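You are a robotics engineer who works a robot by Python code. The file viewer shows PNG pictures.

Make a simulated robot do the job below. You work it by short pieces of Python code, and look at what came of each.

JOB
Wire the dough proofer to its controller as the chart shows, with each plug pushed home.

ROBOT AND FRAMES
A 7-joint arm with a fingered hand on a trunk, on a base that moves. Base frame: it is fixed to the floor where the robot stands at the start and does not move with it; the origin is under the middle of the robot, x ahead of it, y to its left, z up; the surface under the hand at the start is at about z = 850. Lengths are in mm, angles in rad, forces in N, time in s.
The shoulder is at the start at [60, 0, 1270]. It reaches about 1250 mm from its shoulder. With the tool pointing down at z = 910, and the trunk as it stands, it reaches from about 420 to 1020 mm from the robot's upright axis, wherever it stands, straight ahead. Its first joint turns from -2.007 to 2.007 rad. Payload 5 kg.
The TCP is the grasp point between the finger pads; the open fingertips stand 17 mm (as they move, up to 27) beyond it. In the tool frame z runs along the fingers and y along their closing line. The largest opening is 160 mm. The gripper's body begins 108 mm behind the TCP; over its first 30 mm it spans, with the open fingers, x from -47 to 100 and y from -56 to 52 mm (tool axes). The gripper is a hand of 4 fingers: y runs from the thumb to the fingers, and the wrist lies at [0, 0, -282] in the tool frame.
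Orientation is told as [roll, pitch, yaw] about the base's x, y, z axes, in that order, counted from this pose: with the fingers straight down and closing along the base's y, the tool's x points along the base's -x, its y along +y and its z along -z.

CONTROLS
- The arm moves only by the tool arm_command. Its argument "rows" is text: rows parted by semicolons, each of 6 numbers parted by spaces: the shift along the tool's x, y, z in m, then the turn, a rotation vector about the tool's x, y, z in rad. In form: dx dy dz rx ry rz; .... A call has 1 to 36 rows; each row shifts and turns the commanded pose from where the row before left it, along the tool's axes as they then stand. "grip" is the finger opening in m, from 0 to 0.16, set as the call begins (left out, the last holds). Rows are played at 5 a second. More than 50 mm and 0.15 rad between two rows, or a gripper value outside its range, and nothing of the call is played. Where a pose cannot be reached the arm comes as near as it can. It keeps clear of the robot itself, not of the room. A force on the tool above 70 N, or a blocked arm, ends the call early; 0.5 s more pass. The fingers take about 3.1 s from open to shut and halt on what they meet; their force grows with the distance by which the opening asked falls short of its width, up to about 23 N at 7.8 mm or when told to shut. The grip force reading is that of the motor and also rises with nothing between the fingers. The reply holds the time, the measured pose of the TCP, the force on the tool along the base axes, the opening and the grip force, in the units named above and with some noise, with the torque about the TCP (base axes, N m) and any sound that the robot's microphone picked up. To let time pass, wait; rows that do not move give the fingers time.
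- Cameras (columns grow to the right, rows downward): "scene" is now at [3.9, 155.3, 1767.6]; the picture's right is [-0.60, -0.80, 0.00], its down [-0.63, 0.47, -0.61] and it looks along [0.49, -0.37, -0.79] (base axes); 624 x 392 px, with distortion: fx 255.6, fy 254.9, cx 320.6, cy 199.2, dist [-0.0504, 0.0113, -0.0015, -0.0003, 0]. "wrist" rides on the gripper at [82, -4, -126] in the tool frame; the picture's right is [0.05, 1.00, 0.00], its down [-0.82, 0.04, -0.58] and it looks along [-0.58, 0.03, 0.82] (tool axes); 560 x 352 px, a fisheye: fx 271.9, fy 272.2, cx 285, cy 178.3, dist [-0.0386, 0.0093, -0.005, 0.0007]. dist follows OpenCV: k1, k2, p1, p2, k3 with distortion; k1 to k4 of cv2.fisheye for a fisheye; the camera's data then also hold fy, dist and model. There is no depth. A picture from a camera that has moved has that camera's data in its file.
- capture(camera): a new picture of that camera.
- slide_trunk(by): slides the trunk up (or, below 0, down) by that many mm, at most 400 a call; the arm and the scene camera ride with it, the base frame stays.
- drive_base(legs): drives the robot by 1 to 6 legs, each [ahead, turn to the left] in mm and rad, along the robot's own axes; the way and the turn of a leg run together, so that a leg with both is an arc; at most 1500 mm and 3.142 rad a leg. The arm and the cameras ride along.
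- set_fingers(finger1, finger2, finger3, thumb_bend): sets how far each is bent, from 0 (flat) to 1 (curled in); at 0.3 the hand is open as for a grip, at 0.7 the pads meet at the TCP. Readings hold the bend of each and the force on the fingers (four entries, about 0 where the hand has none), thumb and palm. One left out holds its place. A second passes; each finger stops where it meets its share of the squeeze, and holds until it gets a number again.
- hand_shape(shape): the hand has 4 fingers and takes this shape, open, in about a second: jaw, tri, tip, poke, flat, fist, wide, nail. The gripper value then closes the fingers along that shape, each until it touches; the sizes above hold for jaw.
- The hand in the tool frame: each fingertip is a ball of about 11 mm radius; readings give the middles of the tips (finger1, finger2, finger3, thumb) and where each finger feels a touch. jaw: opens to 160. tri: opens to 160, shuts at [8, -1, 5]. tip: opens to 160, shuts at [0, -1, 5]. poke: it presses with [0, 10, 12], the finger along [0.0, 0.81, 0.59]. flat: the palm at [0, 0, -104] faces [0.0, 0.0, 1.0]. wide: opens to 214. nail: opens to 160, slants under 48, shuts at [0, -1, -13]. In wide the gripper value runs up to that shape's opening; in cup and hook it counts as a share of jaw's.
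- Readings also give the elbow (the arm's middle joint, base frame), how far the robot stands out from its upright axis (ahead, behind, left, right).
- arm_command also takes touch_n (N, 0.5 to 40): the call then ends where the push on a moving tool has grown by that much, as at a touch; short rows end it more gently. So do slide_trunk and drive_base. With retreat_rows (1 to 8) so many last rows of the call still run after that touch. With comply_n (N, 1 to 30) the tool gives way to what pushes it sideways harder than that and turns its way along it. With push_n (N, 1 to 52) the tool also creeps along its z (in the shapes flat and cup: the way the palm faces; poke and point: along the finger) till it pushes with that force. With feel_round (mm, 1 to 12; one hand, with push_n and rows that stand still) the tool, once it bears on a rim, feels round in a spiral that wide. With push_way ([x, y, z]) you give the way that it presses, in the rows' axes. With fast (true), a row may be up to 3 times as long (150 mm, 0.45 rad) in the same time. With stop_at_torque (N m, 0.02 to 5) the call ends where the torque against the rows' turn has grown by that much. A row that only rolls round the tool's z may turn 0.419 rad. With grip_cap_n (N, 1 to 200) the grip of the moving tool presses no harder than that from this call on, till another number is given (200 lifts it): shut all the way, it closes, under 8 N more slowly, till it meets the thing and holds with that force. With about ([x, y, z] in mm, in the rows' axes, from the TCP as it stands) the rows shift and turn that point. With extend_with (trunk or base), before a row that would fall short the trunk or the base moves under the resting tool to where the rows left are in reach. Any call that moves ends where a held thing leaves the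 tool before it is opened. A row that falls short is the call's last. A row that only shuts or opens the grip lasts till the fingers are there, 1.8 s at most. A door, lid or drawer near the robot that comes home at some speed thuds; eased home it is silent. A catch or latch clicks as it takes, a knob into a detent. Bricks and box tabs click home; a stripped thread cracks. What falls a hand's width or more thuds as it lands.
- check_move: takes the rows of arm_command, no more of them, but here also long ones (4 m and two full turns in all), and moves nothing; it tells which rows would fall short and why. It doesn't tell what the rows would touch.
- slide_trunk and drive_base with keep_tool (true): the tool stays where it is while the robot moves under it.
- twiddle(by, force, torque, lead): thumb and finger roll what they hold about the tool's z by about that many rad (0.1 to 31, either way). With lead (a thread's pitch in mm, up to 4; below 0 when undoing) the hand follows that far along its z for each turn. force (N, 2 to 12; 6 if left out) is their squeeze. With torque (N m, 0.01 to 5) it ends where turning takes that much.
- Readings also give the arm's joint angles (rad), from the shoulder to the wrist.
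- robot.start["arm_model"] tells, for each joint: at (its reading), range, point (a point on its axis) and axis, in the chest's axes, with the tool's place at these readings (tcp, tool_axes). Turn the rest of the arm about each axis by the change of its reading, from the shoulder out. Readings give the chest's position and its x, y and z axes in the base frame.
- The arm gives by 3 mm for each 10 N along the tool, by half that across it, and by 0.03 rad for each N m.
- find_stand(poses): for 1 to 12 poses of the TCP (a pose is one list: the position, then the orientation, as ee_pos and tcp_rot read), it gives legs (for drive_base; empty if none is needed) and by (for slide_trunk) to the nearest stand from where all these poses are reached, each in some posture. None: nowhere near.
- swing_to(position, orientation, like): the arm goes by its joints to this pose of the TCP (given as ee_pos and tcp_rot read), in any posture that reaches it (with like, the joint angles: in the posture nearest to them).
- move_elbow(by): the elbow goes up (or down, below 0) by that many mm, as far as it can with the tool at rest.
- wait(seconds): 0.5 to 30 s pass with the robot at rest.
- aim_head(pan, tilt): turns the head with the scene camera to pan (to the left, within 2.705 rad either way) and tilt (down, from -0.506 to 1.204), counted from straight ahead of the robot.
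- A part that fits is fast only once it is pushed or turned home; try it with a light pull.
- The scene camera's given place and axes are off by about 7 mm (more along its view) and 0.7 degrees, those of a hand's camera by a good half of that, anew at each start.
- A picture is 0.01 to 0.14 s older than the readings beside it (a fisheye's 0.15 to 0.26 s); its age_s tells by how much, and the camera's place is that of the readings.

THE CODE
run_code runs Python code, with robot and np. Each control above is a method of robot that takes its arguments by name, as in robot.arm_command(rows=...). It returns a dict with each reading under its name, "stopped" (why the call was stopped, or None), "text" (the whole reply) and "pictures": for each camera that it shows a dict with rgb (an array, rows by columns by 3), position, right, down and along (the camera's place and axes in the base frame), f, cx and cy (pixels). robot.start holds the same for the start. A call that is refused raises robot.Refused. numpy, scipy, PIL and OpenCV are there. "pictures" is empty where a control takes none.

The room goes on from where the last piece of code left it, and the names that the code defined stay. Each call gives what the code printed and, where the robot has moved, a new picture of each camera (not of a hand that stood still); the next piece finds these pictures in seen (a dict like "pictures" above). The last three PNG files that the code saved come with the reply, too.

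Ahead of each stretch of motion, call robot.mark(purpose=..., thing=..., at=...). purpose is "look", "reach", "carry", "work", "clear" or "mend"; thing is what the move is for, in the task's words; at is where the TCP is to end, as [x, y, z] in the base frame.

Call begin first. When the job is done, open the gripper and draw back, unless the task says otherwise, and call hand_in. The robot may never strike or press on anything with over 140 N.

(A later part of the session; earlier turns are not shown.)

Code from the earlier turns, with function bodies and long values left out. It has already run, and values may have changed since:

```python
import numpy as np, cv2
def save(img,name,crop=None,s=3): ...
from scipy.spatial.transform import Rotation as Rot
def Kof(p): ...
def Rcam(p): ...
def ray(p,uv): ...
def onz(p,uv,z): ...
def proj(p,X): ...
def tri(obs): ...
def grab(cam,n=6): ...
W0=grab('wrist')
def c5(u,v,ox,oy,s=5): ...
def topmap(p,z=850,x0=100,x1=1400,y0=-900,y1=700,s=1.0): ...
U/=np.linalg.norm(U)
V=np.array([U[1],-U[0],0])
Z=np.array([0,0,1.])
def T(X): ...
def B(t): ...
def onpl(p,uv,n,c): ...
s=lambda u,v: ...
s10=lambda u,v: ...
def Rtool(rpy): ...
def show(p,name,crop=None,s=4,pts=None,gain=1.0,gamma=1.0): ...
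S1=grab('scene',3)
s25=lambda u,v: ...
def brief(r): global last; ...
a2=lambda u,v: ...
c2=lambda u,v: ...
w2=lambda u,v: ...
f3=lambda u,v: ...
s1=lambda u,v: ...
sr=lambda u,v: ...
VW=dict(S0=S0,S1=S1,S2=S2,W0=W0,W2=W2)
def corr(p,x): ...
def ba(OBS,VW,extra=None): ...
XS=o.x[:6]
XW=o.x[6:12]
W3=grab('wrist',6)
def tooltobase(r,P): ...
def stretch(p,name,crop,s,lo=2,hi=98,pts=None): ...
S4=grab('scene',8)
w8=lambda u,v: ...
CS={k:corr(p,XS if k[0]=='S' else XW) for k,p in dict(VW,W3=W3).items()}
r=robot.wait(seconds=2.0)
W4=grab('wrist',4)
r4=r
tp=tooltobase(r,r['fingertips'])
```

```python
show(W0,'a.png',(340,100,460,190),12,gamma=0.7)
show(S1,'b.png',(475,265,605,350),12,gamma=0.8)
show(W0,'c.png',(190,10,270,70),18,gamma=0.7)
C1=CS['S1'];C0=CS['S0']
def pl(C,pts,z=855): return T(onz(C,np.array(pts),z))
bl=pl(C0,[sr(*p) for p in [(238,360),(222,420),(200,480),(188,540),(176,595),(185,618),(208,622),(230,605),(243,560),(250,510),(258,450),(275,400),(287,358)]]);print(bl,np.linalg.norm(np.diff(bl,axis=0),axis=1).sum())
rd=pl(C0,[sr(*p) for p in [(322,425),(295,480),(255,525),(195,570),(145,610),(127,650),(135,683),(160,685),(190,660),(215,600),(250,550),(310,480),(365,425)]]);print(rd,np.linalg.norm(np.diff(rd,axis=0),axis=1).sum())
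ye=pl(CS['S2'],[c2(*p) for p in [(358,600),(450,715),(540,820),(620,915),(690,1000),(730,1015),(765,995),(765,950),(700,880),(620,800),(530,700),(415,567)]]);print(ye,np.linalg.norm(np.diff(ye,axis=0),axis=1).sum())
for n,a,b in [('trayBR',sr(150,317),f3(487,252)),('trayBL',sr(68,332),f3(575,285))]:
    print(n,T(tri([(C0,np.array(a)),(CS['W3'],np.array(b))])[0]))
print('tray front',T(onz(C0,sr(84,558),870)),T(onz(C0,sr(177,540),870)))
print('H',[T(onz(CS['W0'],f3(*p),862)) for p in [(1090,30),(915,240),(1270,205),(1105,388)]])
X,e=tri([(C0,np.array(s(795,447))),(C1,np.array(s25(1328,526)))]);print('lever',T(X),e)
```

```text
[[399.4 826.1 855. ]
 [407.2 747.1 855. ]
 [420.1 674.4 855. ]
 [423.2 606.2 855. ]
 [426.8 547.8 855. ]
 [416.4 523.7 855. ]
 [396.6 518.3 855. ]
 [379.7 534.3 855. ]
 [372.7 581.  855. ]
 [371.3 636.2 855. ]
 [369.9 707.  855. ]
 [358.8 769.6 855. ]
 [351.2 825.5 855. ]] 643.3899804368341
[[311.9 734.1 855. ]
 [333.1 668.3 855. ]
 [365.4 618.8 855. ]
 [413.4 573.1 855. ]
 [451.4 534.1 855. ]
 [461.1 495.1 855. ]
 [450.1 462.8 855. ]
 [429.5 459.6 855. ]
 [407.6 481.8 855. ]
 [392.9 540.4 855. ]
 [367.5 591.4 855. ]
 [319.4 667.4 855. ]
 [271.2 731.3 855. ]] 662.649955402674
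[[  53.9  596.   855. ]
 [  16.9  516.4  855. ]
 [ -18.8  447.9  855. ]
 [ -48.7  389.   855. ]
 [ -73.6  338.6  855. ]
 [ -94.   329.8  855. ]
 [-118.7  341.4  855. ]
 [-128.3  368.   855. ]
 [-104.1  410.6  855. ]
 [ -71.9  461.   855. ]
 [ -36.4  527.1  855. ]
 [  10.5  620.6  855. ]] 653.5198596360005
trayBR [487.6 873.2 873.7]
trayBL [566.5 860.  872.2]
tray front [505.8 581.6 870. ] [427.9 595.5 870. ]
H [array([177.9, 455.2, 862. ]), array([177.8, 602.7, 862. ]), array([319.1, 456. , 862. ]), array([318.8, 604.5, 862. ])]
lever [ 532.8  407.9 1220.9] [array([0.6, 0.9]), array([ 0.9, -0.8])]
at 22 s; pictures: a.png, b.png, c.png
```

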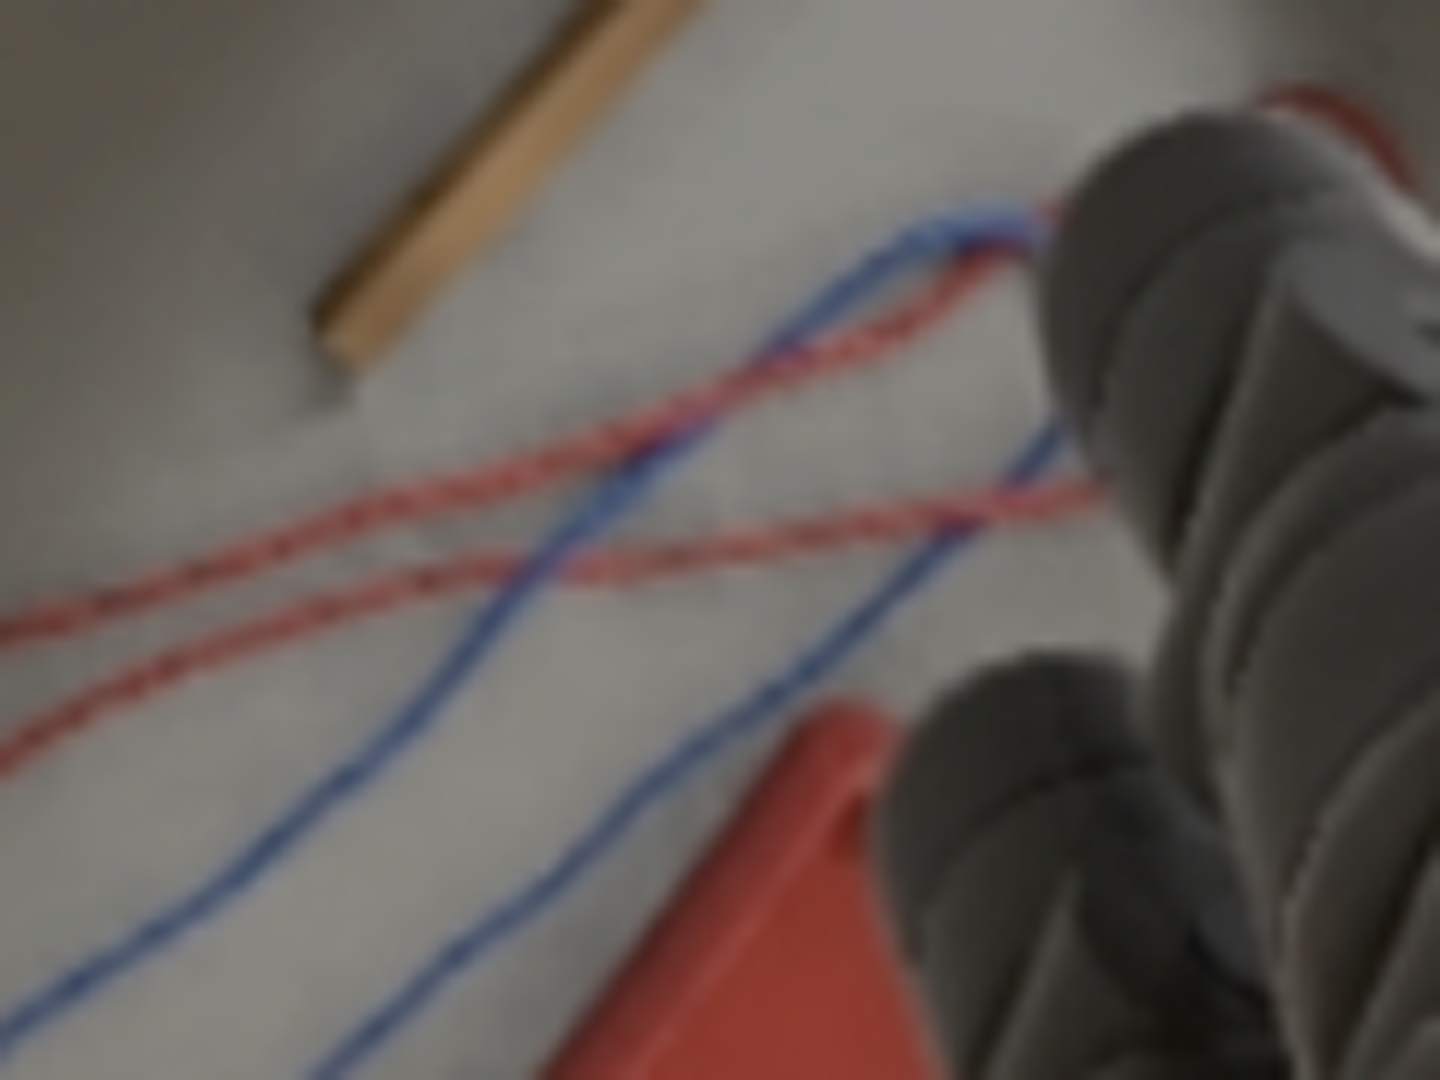

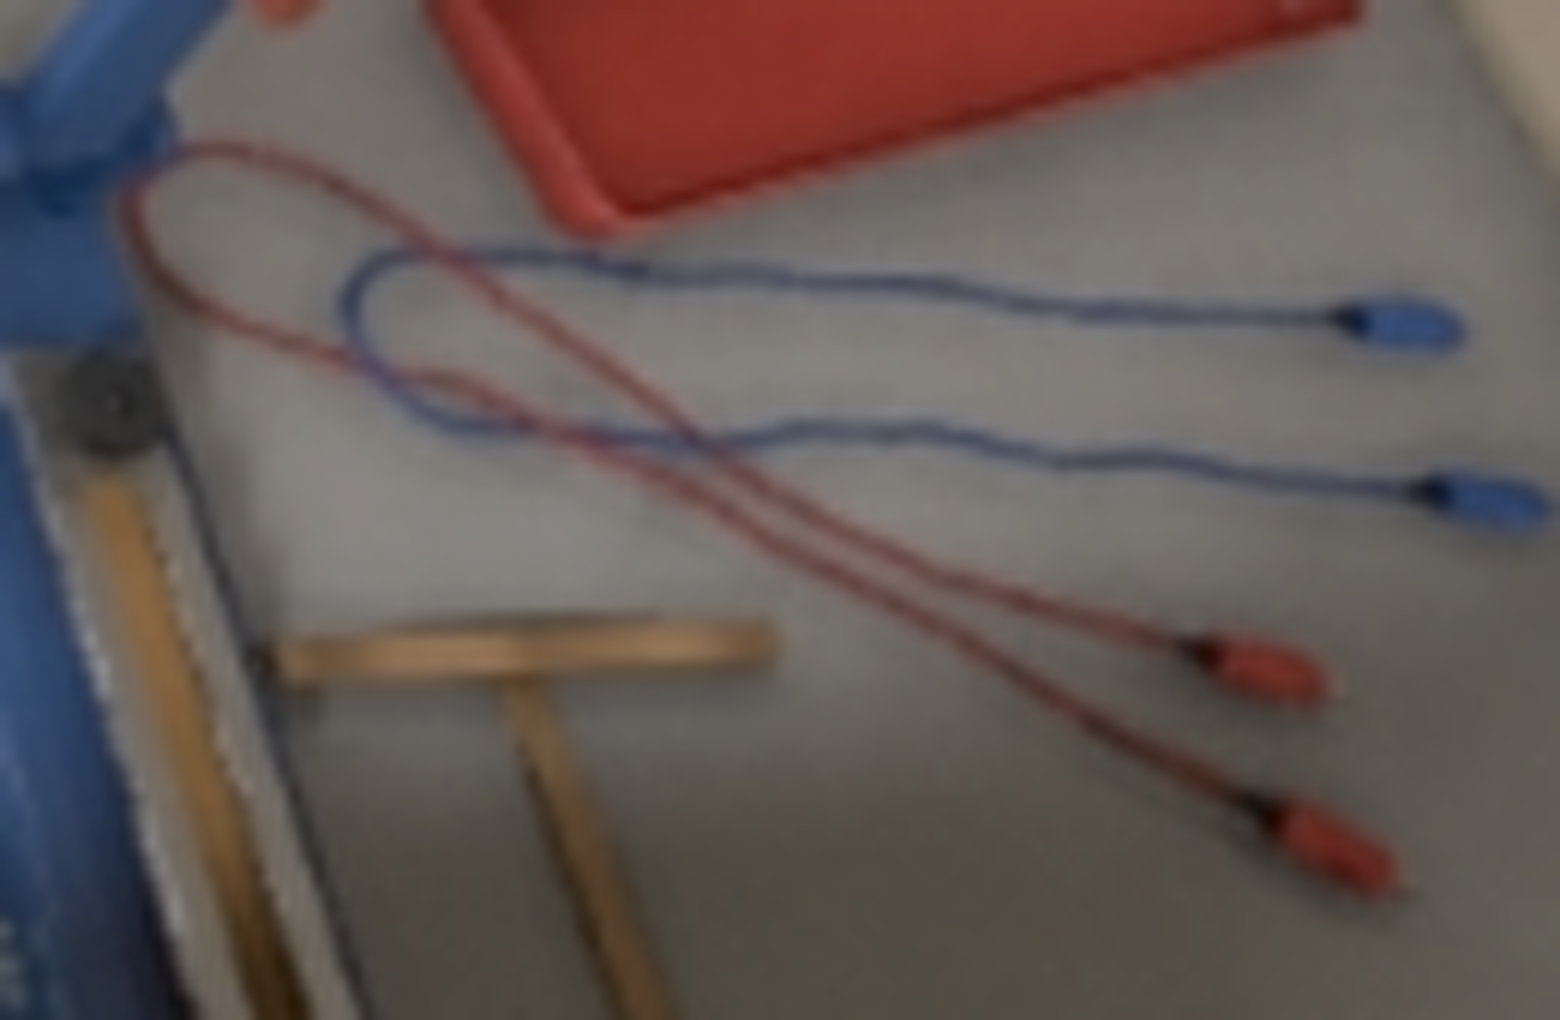

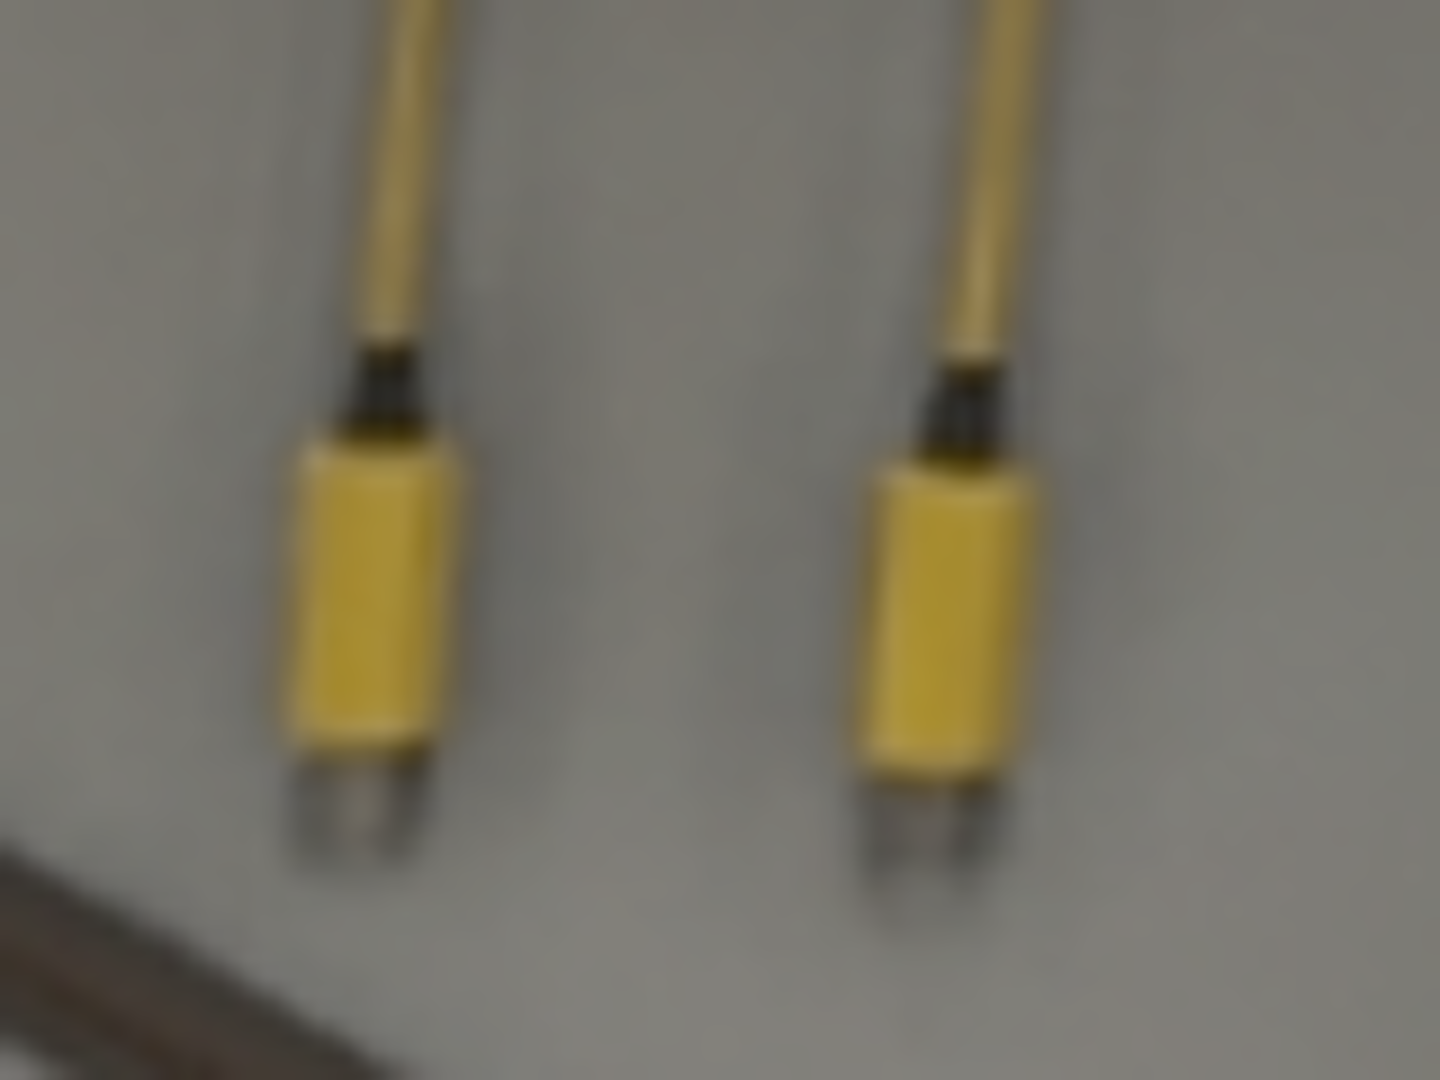

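```python
from scipy.spatial.transform import Slerp
from scipy.interpolate import CubicSpline, PchipInterpolator
D=np.pi/180
# right-handed work frame Wf: X=v (away), Y=u (left), Z up ; positions are given as (u,v,z)
RW=np.array([V,U,Z]).T
def Rz(a): return Rot.from_rotvec([0,0,a]).as_matrix()
def Ry(a): return Rot.from_rotvec([0,a,0]).as_matrix()
def Rx(a): return Rot.from_rotvec([a,0,0]).as_matrix()
R0=np.diag([-1.,1,-1])
def ori(head=0,th=0,psi=0,phi=0,pitch=0):
    # head: plug heading left of +v; th: hand leans back; psi: hand turned left on the plug; phi: hand leans right; pitch: plug nose up
    return RW@Rz(head*D)@Ry(-pitch*D)@Rx(phi*D)@Rz(psi*D)@Ry(-th*D)@R0
print(T(ori(0,10,0,10)[:,2])*100, T(ori(0,0,10,0)[:,1])*100)
def pose_of(r): return np.array(r['ee_pos'],float),Rtool(r['tcp_rot'])
def mkrows(poses,p0,R0_):
    rows=[];p,R=p0,R0_
    for q,Q in poses:
        d=R.T@(q-p)/1000;w=Rot.from_matrix(R.T@Q).as_rotvec()
        rows.append(' '.join('%.5f'%x for x in np.r_[d,w]));p,R=q,Q
    return '; '.join(rows)
def path(wps,start,step=30,rstep=0.09,ease=True):
    P=[start[0]]+[w[0] for w in wps];Rs=[start[1]]+[w[1] for w in wps]
    seg=[max(np.linalg.norm(P[i+1]-P[i])/step,np.linalg.norm(Rot.from_matrix(Rs[i].T@Rs[i+1]).as_rotvec())/rstep,1e-3) for i in range(len(P)-1)]
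    s_=np.r_[0,np.cumsum(seg)];f=PchipInterpolator(s_,T(np.array(P))) if len(P)>2 else (lambda t:T(P[0]+(P[1]-P[0])*t/s_[-1]))
    sl=Slerp(s_,Rot.from_matrix(np.array(Rs)))
    n=int(np.ceil(s_[-1]))
    if ease and n>=3:
        w=np.r_[0.35,0.7,np.ones(max(n-2,0)),0.65,0.3]
    else: w=np.ones(max(n,1))
    t=np.minimum(np.cumsum(w)/w.sum()*s_[-1],s_[-1])
    return [(B(f(x)),sl(x).as_matrix()) for x in t]
# clearance model
def line(a,b,ra,rb,n): return [np.r_[np.array(a)+(np.array(b)-np.array(a))*t,ra+(rb-ra)*t] for t in np.linspace(0,1,n)]
def hand(g=14,plug=0):
    H={}
    H['f3']=line((-30,32,-118),(-30,124,-14),17,11,12);H['f1']=line((30,32,-118),(30,124,-14),17,11,12)
    H['f2']=line((0,32,-118),(0,42+g/4,-52),16,14,5)+line((0,42+g/4,-52),(0,g/2+10,6),14,11,7)
    H['th']=line((0,-38,-118),(0,-48-g/4,-52),18,16,5)+line((0,-48-g/4,-52),(0,-g/2-12,4),16,11,7)
    H['palm']=[np.r_[x,y,z,15] for x in (-33,0,33) for y in (-40,-13,13,37) for z in (-119,-150)]
    H['cam']=[np.r_[x,y,z,8] for x in (60,92) for y in (-18,-4,10) for z in (-113,-126,-138)]
    H['wrist']=line((0,0,-170),(0,0,-205),28,28,4)+line((0,0,-215),(0,0,-250),36,38,5)+[np.r_[0,0,-282,55]]
    return {k:np.array(v) for k,v in H.items()}
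def dbox(P,lo,hi):
    q=np.maximum(np.array(lo)-P,P-np.array(hi));return np.linalg.norm(np.maximum(q,0),axis=1)+np.minimum(q.max(1),0)
def dseg2(P2,a,b):
    a=np.array(a,float);b=np.array(b,float);t=np.clip((P2-a)@(b-a)/((b-a)@(b-a)),0,1);return np.linalg.norm(P2-a-t[:,None]*(b-a),axis=1)
def dslab(P,u0,u1,a,b,r=2):
    du=np.maximum(np.maximum(u0-P[:,0],P[:,0]-u1),0);return np.hypot(du,dseg2(P[:,1:],a,b))-r
def dcap(P,a,b,r): return dseg2(P,a,b)-r
ENV=dict(table=lambda P:P[:,2]-852,ctrl=lambda P:dbox(P,(624,663,850),(851,779,951)),prf=lambda P:dbox(P,(872,661,850),(1145,905,970)),
 hood=lambda P:dbox(P,(888,678,950),(1135,892,1085)),chart=lambda P:dbox(P,(601,783,955),(873,792,1148)),
 card=lambda P:dslab(P,684,1108,(378,858),(527,1117),3),foot=lambda P:dbox(P,(685,378,850),(1108,569,857)),
 rib1=lambda P:dslab(P,769,775,(555,857),(490,1040)),rib2=lambda P:dslab(P,1020,1026,(555,857),(490,1040)),
 wallL=lambda P:1190-P[:,0],wallB=lambda P:930-P[:,1],lever=lambda P:dcap(P,(465,400,930),(533,408,1221),25),
 tray=lambda P:dbox((P-[497,727,0])@Rz(12*D),(-42,-146,850),(42,146,874)),
 moon=lambda P:dslab(P,-460,-43,(683,855),(830,1118),3),sealer=lambda P:dbox(P,(110,335,850),(470,440,935)))
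def clear(poses,g=14,top=5,skip=()):
    H=hand(g);out={}
    for i,(p,R) in enumerate(poses):
        for k,S in H.items():
            P=T(S[:,:3]@R.T+p)
            for e,f in ENV.items():
                if e in skip: continue
                d=(f(P)-S[:,3]).min()
                if (k,e) not in out or d<out[k,e][0]: out[k,e]=(d,i)
    return ['%s/%s %.0f@%d'%(k[0],k[1],v[0],v[1]) for k,v in sorted(out.items(),key=lambda kv:kv[1][0])[:top]]
for th in (6,10,14):
  for psi in (0,8,12):
    for phi in (0,10):
      print(th,psi,phi,clear([(B([1060,661-d,897]),ori(0,th,psi,phi)) for d in (38,23)],top=6,skip=('table',)))
```

```text
[ 17.1  17.4 -97. ] [ 98.5 -17.4   0. ]
6 0 0 ['f3/prf -14@1', 'f3/wallL -5@0', 'f1/wallL -5@0', 'f3/hood 3@1', 'palm/hood 5@1', 'f2/prf 11@1']
6 0 10 ['f3/prf -15@1', 'f1/wallL -1@0', 'f3/wallL -0@0', 'f3/hood 3@1', 'cam/rib2 3@0', 'palm/hood 5@1']
6 8 0 ['f3/wallL -8@0', 'f3/prf -3@1', 'palm/hood -1@1', 'f1/wallL 1@0', 'th/prf 5@1', 'cam/rib2 8@0']
6 8 10 ['f3/wallL -3@0', 'f3/prf -2@1', 'palm/hood -1@1', 'f1/wallL 4@1', 'cam/rib2 4@0', 'th/prf 5@1']
6 12 0 ['f3/wallL -8@0', 'palm/hood -3@1', 'th/prf 2@1', 'f3/prf 2@1', 'f1/wallL 4@0', 'cam/rib2 9@0']
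6 12 10 ['f3/wallL -3@0', 'palm/hood -3@1', 'th/prf 2@1', 'f3/prf 4@1', 'cam/rib2 4@0', 'f1/wallL 8@0']
10 0 0 ['f3/prf -10@1', 'f1/wallL -5@0', 'f3/wallL -5@0', 'cam/rib2 7@0', 'f3/hood 8@1', 'f2/prf 11@1']
10 0 10 ['f3/prf -11@1', 'cam/rib2 -6@0', 'f1/wallL -2@0', 'f3/wallL 0@0', 'f3/hood 7@1', 'f2/prf 11@1']
10 8 0 ['f3/wallL -8@0', 'cam/rib2 -1@0', 'f1/wallL 1@0', 'f3/prf 2@1', 'palm/hood 8@1', 'th/prf 9@1']
10 8 10 ['cam/rib2 -5@0', 'f3/wallL -2@0', 'f3/prf 2@1', 'f1/wallL 4@0', 'palm/hood 8@1', 'th/prf 9@1']
10 12 0 ['f3/wallL -8@0', 'cam/rib2 1@0', 'f1/wallL 4@1', 'palm/hood 5@1', 'th/prf 5@1', 'f3/prf 7@1']
10 12 10 ['cam/rib2 -4@0', 'f3/wallL -3@0', 'palm/hood 5@1', 'th/prf 5@1', 'f1/wallL 8@0', 'f3/prf 9@1']
14 0 0 ['f3/prf -5@1', 'f3/wallL -5@0', 'f1/wallL -5@0', 'wrist/card -0@0', 'cam/rib2 6@0', 'f2/prf 11@1']
14 0 10 ['cam/rib2 -8@0', 'f3/prf -7@1', 'f1/wallL -2@0', 'wrist/card -1@0', 'f3/wallL 1@1', 'f2/prf 11@1']
14 8 0 ['cam/rib2 -10@0', 'f3/wallL -7@0', 'wrist/card 0@0', 'f1/wallL 1@0', 'f3/prf 7@1', 'th/prf 8@1']
14 8 10 ['cam/rib2 -9@0', 'wrist/card -2@0', 'f3/wallL -2@0', 'f1/wallL 4@0', 'f3/prf 6@1', 'th/prf 8@1']
14 12 0 ['f3/wallL -8@0', 'cam/rib2 -7@0', 'wrist/card 1@0', 'f1/wallL 4@0', 'th/prf 7@1', 'f3/prf 12@1']
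14 12 10 ['cam/rib2 -8@0', 'wrist/card -3@0', 'f3/wallL -2@0', 'th/prf 7@1', 'f1/wallL 7@1', 'f3/prf 12@1']
at 22 s; pictures: none, as the robot has not moved
```

```python
C2=CS['S2'];CW3=CS['W3']
for n,uv in dict(FAN=(362,578),HEAT=(483,578),PROBE=(607,580),A=(825,583),B=(940,586),C=(1057,598),prfL=(268,560),prfR=(700,560)).items(): print(n,T(onpl(C2,a2(*uv),V,662)))
print('wall floor',[T(onz(C1,s25(*p),0)) for p in [(720,541),(850,541),(1040,541)]],T(onz(C0,(126,392),0)),T(onz(C2,s25(585,975),0)),T(onz(C2,s25(612,770),0)))
print('rib1',T(onpl(CW3,w2(897,128),U,772)),T(onpl(CW3,w2(780,166),U,772)))
print('rib2',T(onpl(CW3,f3(1375,342),U,1023)),T(onpl(CW3,w8(1140,140),U,1023)))
# room corner line: vertical; intersect its bearing from two cameras
def bearing(C,uv): d=T(ray(C,uv));return T(C['position'])[:2],d[:2]/np.linalg.norm(d[:2])
L=[bearing(C0,s(300,130)),bearing(C2,a2(205,75)),bearing(CW3,f3(1155,890)),bearing(C1,s25(1500,115))]
A=sum(np.eye(2)-np.outer(d,d) for o_,d in L);b=sum((np.eye(2)-np.outer(d,d))@o_ for o_,d in L);print('corner',np.linalg.solve(A,b))
stretch(W3,'a.png',(300,0,500,170),8,5,99)
```

```text
FAN [1086.5  662.   927.7]
HEAT [1012.8  662.   930. ]
PROBE [938.1 662.  930.2]
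A [807.2 662.  931.1]
B [738.3 662.  930. ]
C [667.9 662.  919.4]
prfL [1138.4  662.   945. ]
prfR [879.4 662.  952.8]
wall floor [array([1198.6, -370.5,    0. ]), array([1198.8,   39.9,    0. ]), array([1197.4,  650.9,    0. ])] [1188.4  -10.3    0. ] [1187.8 -195.4    0. ] [1196.7  292.2    0. ]
rib1 [ 772.   508.6 1008.9] [772. 538. 921.]
rib2 [1023.   511.7 1004.8] [1023.   538.5  918.8]
corner [1196.4  933.3]
at 22 s; pictures: a.png
```

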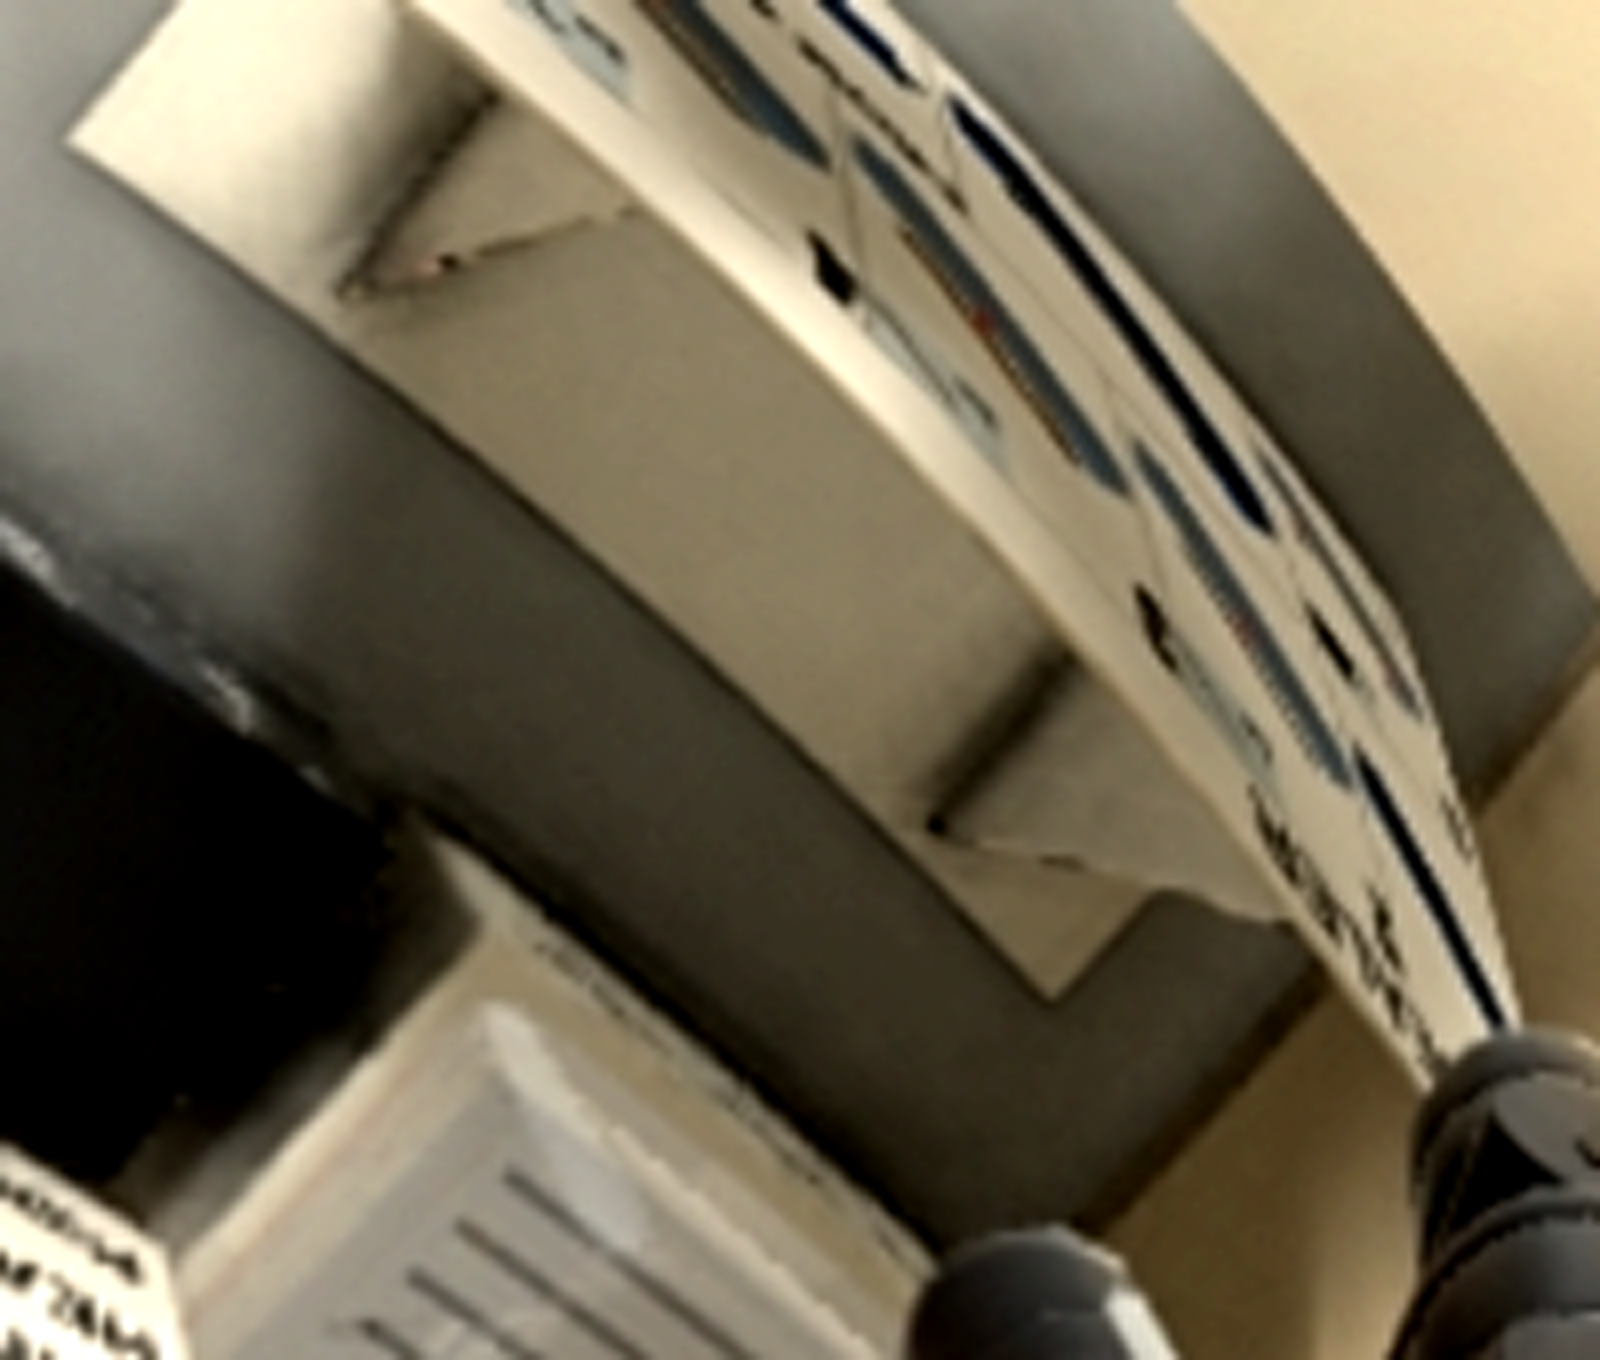

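```python
_hand0=hand
def hand(g=14,plug=0):
    H=_hand0(g)
    H['cam']=np.array(line((28,0,-188),(88,-4,-138),13,14,6)+[np.r_[x,y,z,9] for x in (75,93) for y in (-12,4) for z in (-120,-138)])
    return H
CARD=[0.0]
sh=lambda P:P+[0,CARD[0],0]
ENV.update(card=lambda P:dslab(sh(P),684,1108,(378,858),(527,1117),3),foot=lambda P:dbox(sh(P),(685,378,850),(1108,569,857)),
 rib1=lambda P:dslab(sh(P),769,775,(555,857),(495,1060)),rib2=lambda P:dslab(sh(P),1020,1026,(555,857),(495,1060)),wallL=lambda P:1196-P[:,0],
 prf=lambda P:dbox(P,(876,662,850),(1142,905,960)),hood=lambda P:dbox(P,(890,679,950),(1135,892,1085)))
H14=hand(16);SP=np.vstack(list(H14.values()))
def minclear(poses,SP=SP):
    P=T(np.vstack([SP[:,:3]@R.T+p for p,R in poses]));r=np.tile(SP[:,3],len(poses))
    return min((f(P)-r).min() for e,f in ENV.items() if e not in('lever','tray','moon','sealer','wallB','chart'))
SOCK=dict(FAN=1085,HEAT=1011,PROBE=937,A=806,B=737,C=668)
for shift in (0,42,80):
    CARD[0]=shift
    for n,u_ in SOCK.items():
        out=[]
        for psis in ([0],[4,8,12]):
            best=max((minclear([(B([u_,662-d,897]),ori(0,th,psi,phi)) for d in (39,23)]),th,psi,phi) for th in range(0,33,4) for psi in psis for phi in range(0,56,10))
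            out.append('%.0f th%d psi%d phi%d'%best)
        print(shift,n,out)
CARD[0]=0
```

```text
0 FAN ['-4 th12 psi0 phi50', '-3 th12 psi4 phi50']
0 HEAT ['1 th8 psi0 phi30', '7 th12 psi12 phi0']
0 PROBE ['1 th8 psi0 phi30', '7 th12 psi12 phi0']
0 A ['11 th20 psi0 phi50', '10 th20 psi4 phi50']
0 B ['12 th8 psi0 phi30', '11 th8 psi4 phi30']
0 C ['12 th4 psi0 phi50', '11 th8 psi4 phi50']
42 FAN ['6 th16 psi0 phi50', '5 th16 psi4 phi50']
42 HEAT ['4 th16 psi0 phi50', '8 th12 psi8 phi30']
42 PROBE ['4 th16 psi0 phi50', '8 th12 psi8 phi30']
42 A ['11 th20 psi0 phi50', '11 th16 psi4 phi40']
42 B ['12 th8 psi0 phi30', '11 th8 psi4 phi30']
42 C ['12 th4 psi0 phi50', '11 th8 psi4 phi50']
80 FAN ['10 th24 psi0 phi50', '9 th20 psi4 phi50']
80 HEAT ['9 th28 psi0 phi50', '9 th20 psi4 phi30']
80 PROBE ['9 th28 psi0 phi50', '10 th16 psi4 phi40']
80 A ['11 th20 psi0 phi50', '11 th16 psi4 phi40']
80 B ['12 th8 psi0 phi30', '11 th8 psi4 phi30']
80 C ['12 th4 psi0 phi50', '11 th8 psi4 phi50']
at 22 s; pictures: none, as the robot has not moved
```

```python
CMD=[pose_of(r4)]
def play(poses,start=None,**kw):
    global last
    st=start or CMD[0]
    for i in range(0,len(poses),36):
        ch=poses[i:i+36]
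        r=robot.arm_command(rows=mkrows(ch,*st),**kw);st=ch[-1];last=r
        if r['stopped']: st=pose_of(r);break
    CMD[0]=st
    e=T(np.array(r['ee_pos'])-poses[-1][0]);er=Rot.from_matrix(Rtool(r['tcp_rot'])@poses[-1][1].T).as_rotvec()
    print('t',r['time'],'stop',r['stopped'],'| T',T(r['ee_pos']),'err',e,T(er)/D,'| F',T(r['ft_force']),'M',T(r['ft_torque'])*1000,'gap',r['finger_gap'],'gf',r['finger_force'],r['finger forces'],{k:v for k,v in r.items() if 'sound' in k or 'touch' in k})
    return r
def chk(poses,start=None):
    st=start or CMD[0];idx=np.unique(np.linspace(0,len(poses)-1,min(36,len(poses))).round().astype(int))
    print(robot.check_move(rows=mkrows([poses[i] for i in idx],*st))['text'])
sd=np.array([0,-149,-259.]);sd/=np.linalg.norm(sd)
zc=B(sd);xc=-U;Rcard=np.array([xc,np.cross(zc,xc),zc]).T
print(T(Rcard.T)*100)
top=np.array([896,526,1117.])
pp=path([(B([820,600,1250]),Slerp([0,1],Rot.from_matrix([CMD[0][1],Rcard]))(0.7).as_matrix()),(B(top-45*sd),Rcard)],CMD[0])
print(len(pp),clear(pp,g=70));chk(pp+[(B(top+80*sd),Rcard),(B(top+80*sd+[0,-80,10]),Rcard)])
```

```text
[[-100.    -0.     0. ]
 [   0.   -86.7   49.9]
 [  -0.   -49.9  -86.7]]
16 ['f2/card 46@15', 'th/card 47@15', 'th/hood 79@15', 'f3/card 117@15', 'f1/card 117@15']
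every row is in reach
fingertips at the last pose, as now bent (base frame): [[722.0, 568.0, 1132.0], [754.0, 583.0, 1097.0], [871.0, 544.0, 1072.0], [889.0, 497.0, 1008.0]]
at 22 s; pictures: scene, wrist
```

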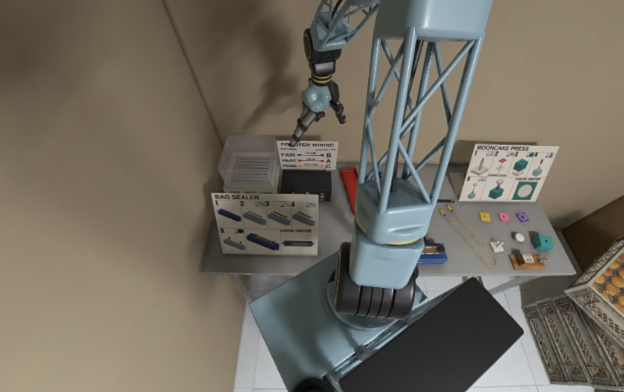

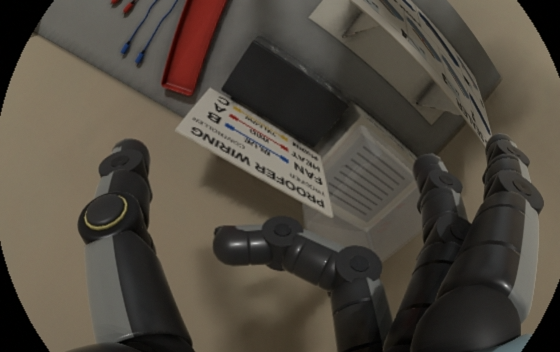

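```python
def mark(purpose,thing,at): robot.mark(purpose=purpose,thing=thing,at=[round(float(x),1) for x in B(at)])
mark('reach','bag sealer card that blocks the proofer sockets',top+80*sd)
r=robot.hand_shape(shape='jaw')
r=play(pp,grip=0.07);print(r['fingertips'],r['joint angles'])
W5=grab('wrist');r5=r
show(corr(W5,XW),'a.png',None,3,B([[896,527,1117],[1107,528,1116],[1085,662,897],[1011,662,897],[937,662,897],[1107,568,855]]),gamma=0.6)
```

```text
t 26.4 stop None | T [ 895.4  547.4 1156.6] err [-0.6 -1.   0.6] [-0.  -0.3 -0.1] | F [ 0.1 -0.3 -0.5] M [22.2 -2.2 20. ] gap 70.4 gf 0.1 [0.0, 0.0, 0.0, 0.0, 0.0, 0.0] {}
[[30.7, 45.3, 5.7], [0.7, 45.2, 6.1], [-30.3, 45.6, 5.6], [0.4, -48.5, 3.4]] [0.504, 0.888, 0.593, 1.806, -0.215, 1.023, -2.414]
at 26 s; pictures: scene, wrist, a.png
```

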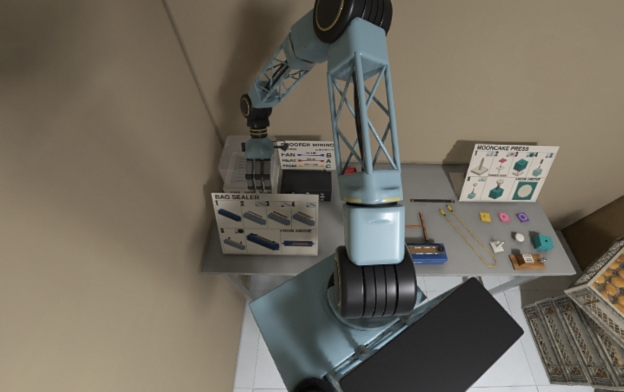

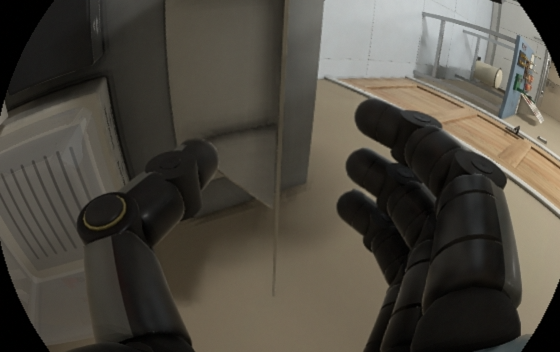

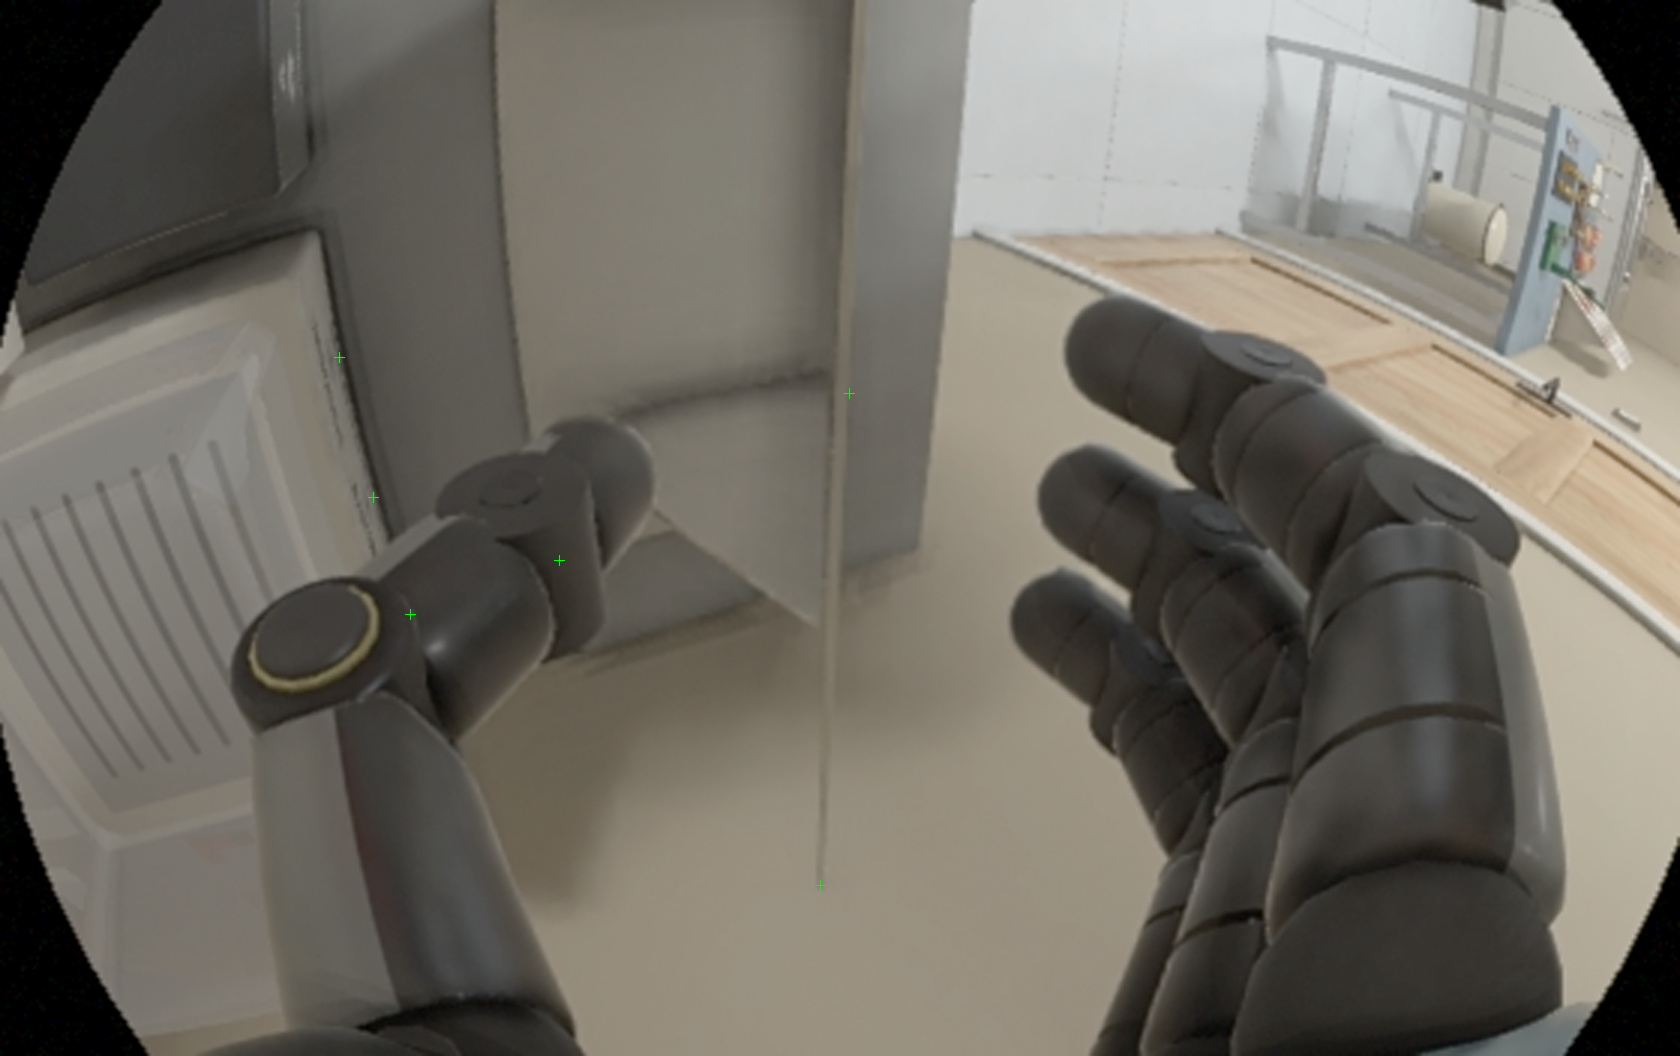

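```python
gp=top+80*sd
r=play(path([(B(gp),Rcard)],CMD[0],step=22),grip=0.03)
W6=grab('wrist',4);r6=r
def still(n=1,**kw): return play([CMD[0]]*n,**kw)
r=still(3,grip=0.0);r=robot.wait(seconds=0.5);brief(r);print(r['fingertips'],r['finger forces'])
mark('carry','bag sealer card',gp+[0,-80,0])
r=play(path([(B(gp+[0,0,14]),Rcard)],CMD[0],step=2.5,ease=False),touch_n=10)
print(r['text'])
show(corr(W6,XW),'a.png',None,3,gamma=0.6)
```

```text
t 28.4 stop None | T [ 895.1  486.4 1048.3] err [-0.9  0.3  0.6] [-0.  -0.3 -0.1] | F [ 0.1 -0.6 -0.4] M [-25.4  16.   10. ] gap 29.9 gf 0.0 [0.0, 0.0, 0.0, 0.0, 0.0, 0.0] {}
t 30.5 stop None | T [ 895.4  486.5 1047.9] err [-0.6  0.3  0.2] [-0.1 -0.4 -0.1] | F [-0.9 -0.4 -0.7] M [ 73.  -34.3  10. ] gap 0.7 gf 22.1 [7.5, 5.3, 6.4, 0.0, 20.2, 0.1] {'touch': [[28.5, -0.8, 6.5], [-0.6, 0.0, 5.1], [-29.7, 0.1, 6.2], [-0.1, -3.4, 3.6]]}
t 31.0 stop None | T [ 895.5  486.5 1047.9] rpy [0.521, 0.007, 1.006] | F(T) [-0.4 -0.   0.2] M [-0.04, 0.03, -0.04] gap 0.7 gf 22.7
[[29.8, 6.5, 5.6], [-0.7, 7.9, 4.3], [-29.9, 8.5, 4.6], [-0.3, -13.4, 3.1]] [7.7, 5.4, 6.3, 0.0, 20.5, 0.0]
t 32.5 stop None | T [ 896.5  486.5 1062.8] err [0.5 0.4 1.1] [-0.3  0.1  0. ] | F [ 0.2  0.2 -2.5] M [-55.2 -12.4  10. ] gap 0.7 gf 23.0 [7.2, 5.4, 6.6, 0.0, 20.2, 0.0] {'touch': [[29.9, -0.9, 4.6], [0.4, 0.8, 4.1], [-29.4, -0.1, 5.1], [-0.2, -2.0, 3.5]]}
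time: 32.5
ee_pos: [890.3, 497.7, 1062.8]
tcp_rot: [0.517, -0.002, 1.007]
ft_force: [0.3, 0.1, -2.5]
ft_torque: [-0.04, -0.04, 0.01]
finger_gap: 0.7
finger_force: 23.0
shape: jaw
bend: [0.71, 0.71, 0.71, 0.69]
finger forces: [7.2, 5.4, 6.6, 0.0, 20.2, 0.0]
fingertips: [[29.8, 6.5, 5.6], [-0.7, 7.9, 4.3], [-30.2, 7.5, 6.1], [-0.3, -13.4, 3.1]]
touch: [[29.9, -0.9, 4.6], [0.4, 0.8, 4.1], [-29.4, -0.1, 5.1], [-0.2, -2.0, 3.5]]
joint angles: [0.45, 0.99, 0.543, 1.922, -0.262, 0.798, -2.372]
elbow: [805.5, 264.8, 1694.9]
joints allow a turn about the tool's z of: [6.283, -1.396]
trunk travel left (down, up): [-804.0, 186.0]
robot x, y, heading: [340.0, 433.6, 0.004]
stands out: [723.0, 310.0, 350.0, 350.0]
chest position: [342.8, 434.5, 1447.3]
chest axes: [[1.0, -0.0012, -0.0002], [0.0012, 1.0, -0.0001], [0.0002, 0.0001, 1.0]]
head pan, tilt: [-0.552, 1.0]
at 33 s; pictures: scene, wrist, a.png
```

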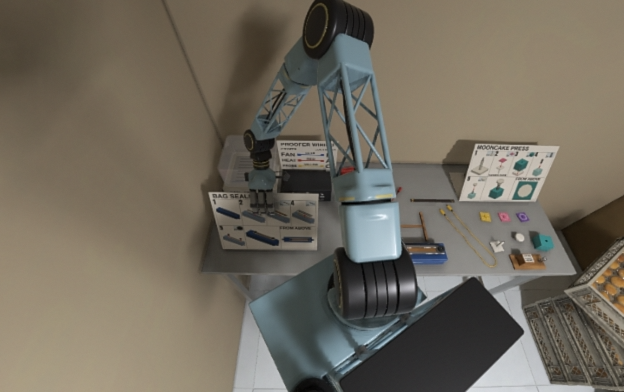

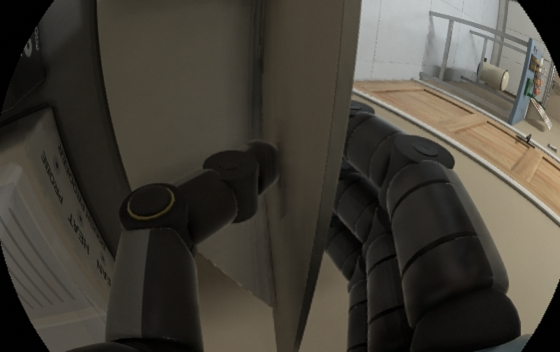

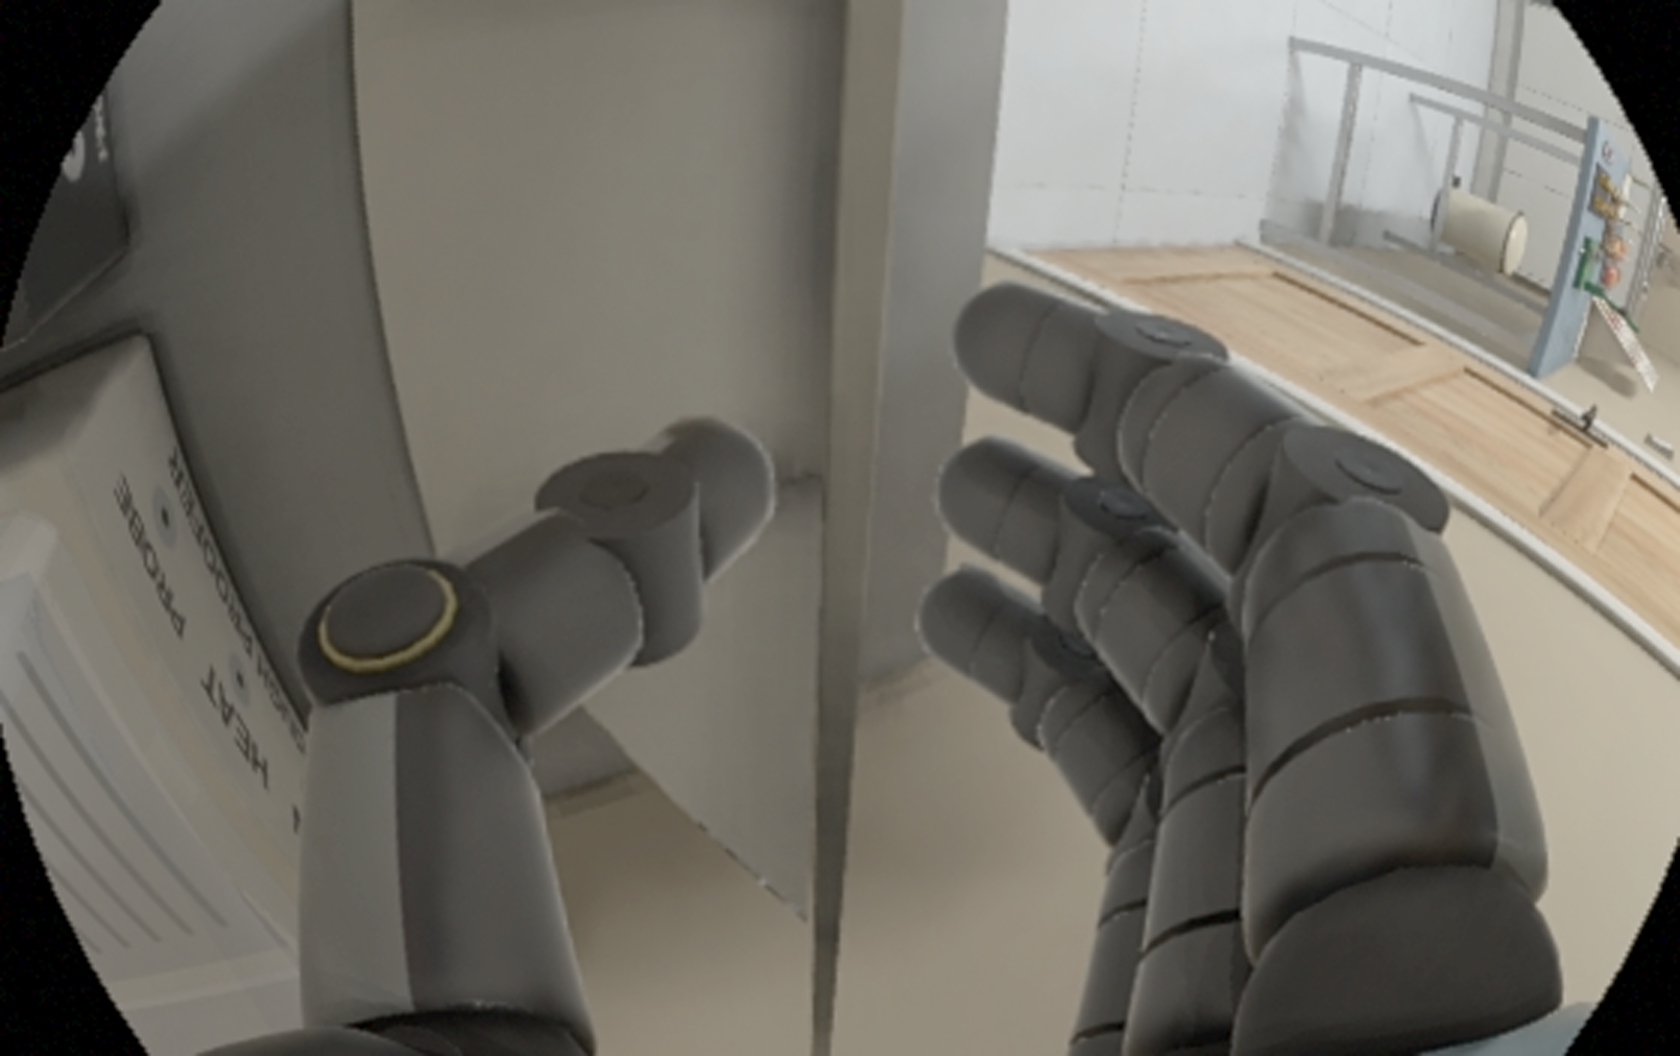

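```python
r=play(path([(B(gp+[0,-6,30]),Rcard),(B(gp+[0,-50,36]),Rcard),(B(gp+[0,-108,34]),Rcard)],CMD[0],step=14))
W7=grab('wrist',8);r7=r;S7=grab('scene',6)
show(corr(W7,XW),'a.png',None,3,B([[1085,662,897],[1011,662,897],[937,662,897],[806,662,897]]),gamma=0.6)
show(corr(S7,XS),'b.png',(190,120,380,290),7,gamma=0.7)
```

```text
t 35.2 stop None | T [ 896.9  378.3 1081. ] err [ 0.9  0.2 -0.7] [-0.2  0.1 -0.1] | F [ 0.8 -1.  -2.1] M [5.3 8.5 0. ] gap 0.7 gf 22.6 [7.2, 5.3, 6.7, 0.1, 20.3, 0.0] {'touch': [[29.4, -1.5, 5.2], [0.3, -0.1, 4.1], [-30.3, 0.7, 3.9], [-0.3, -3.2, 5.1]]}
at 35 s; pictures: scene, wrist, a.png, b.png
```

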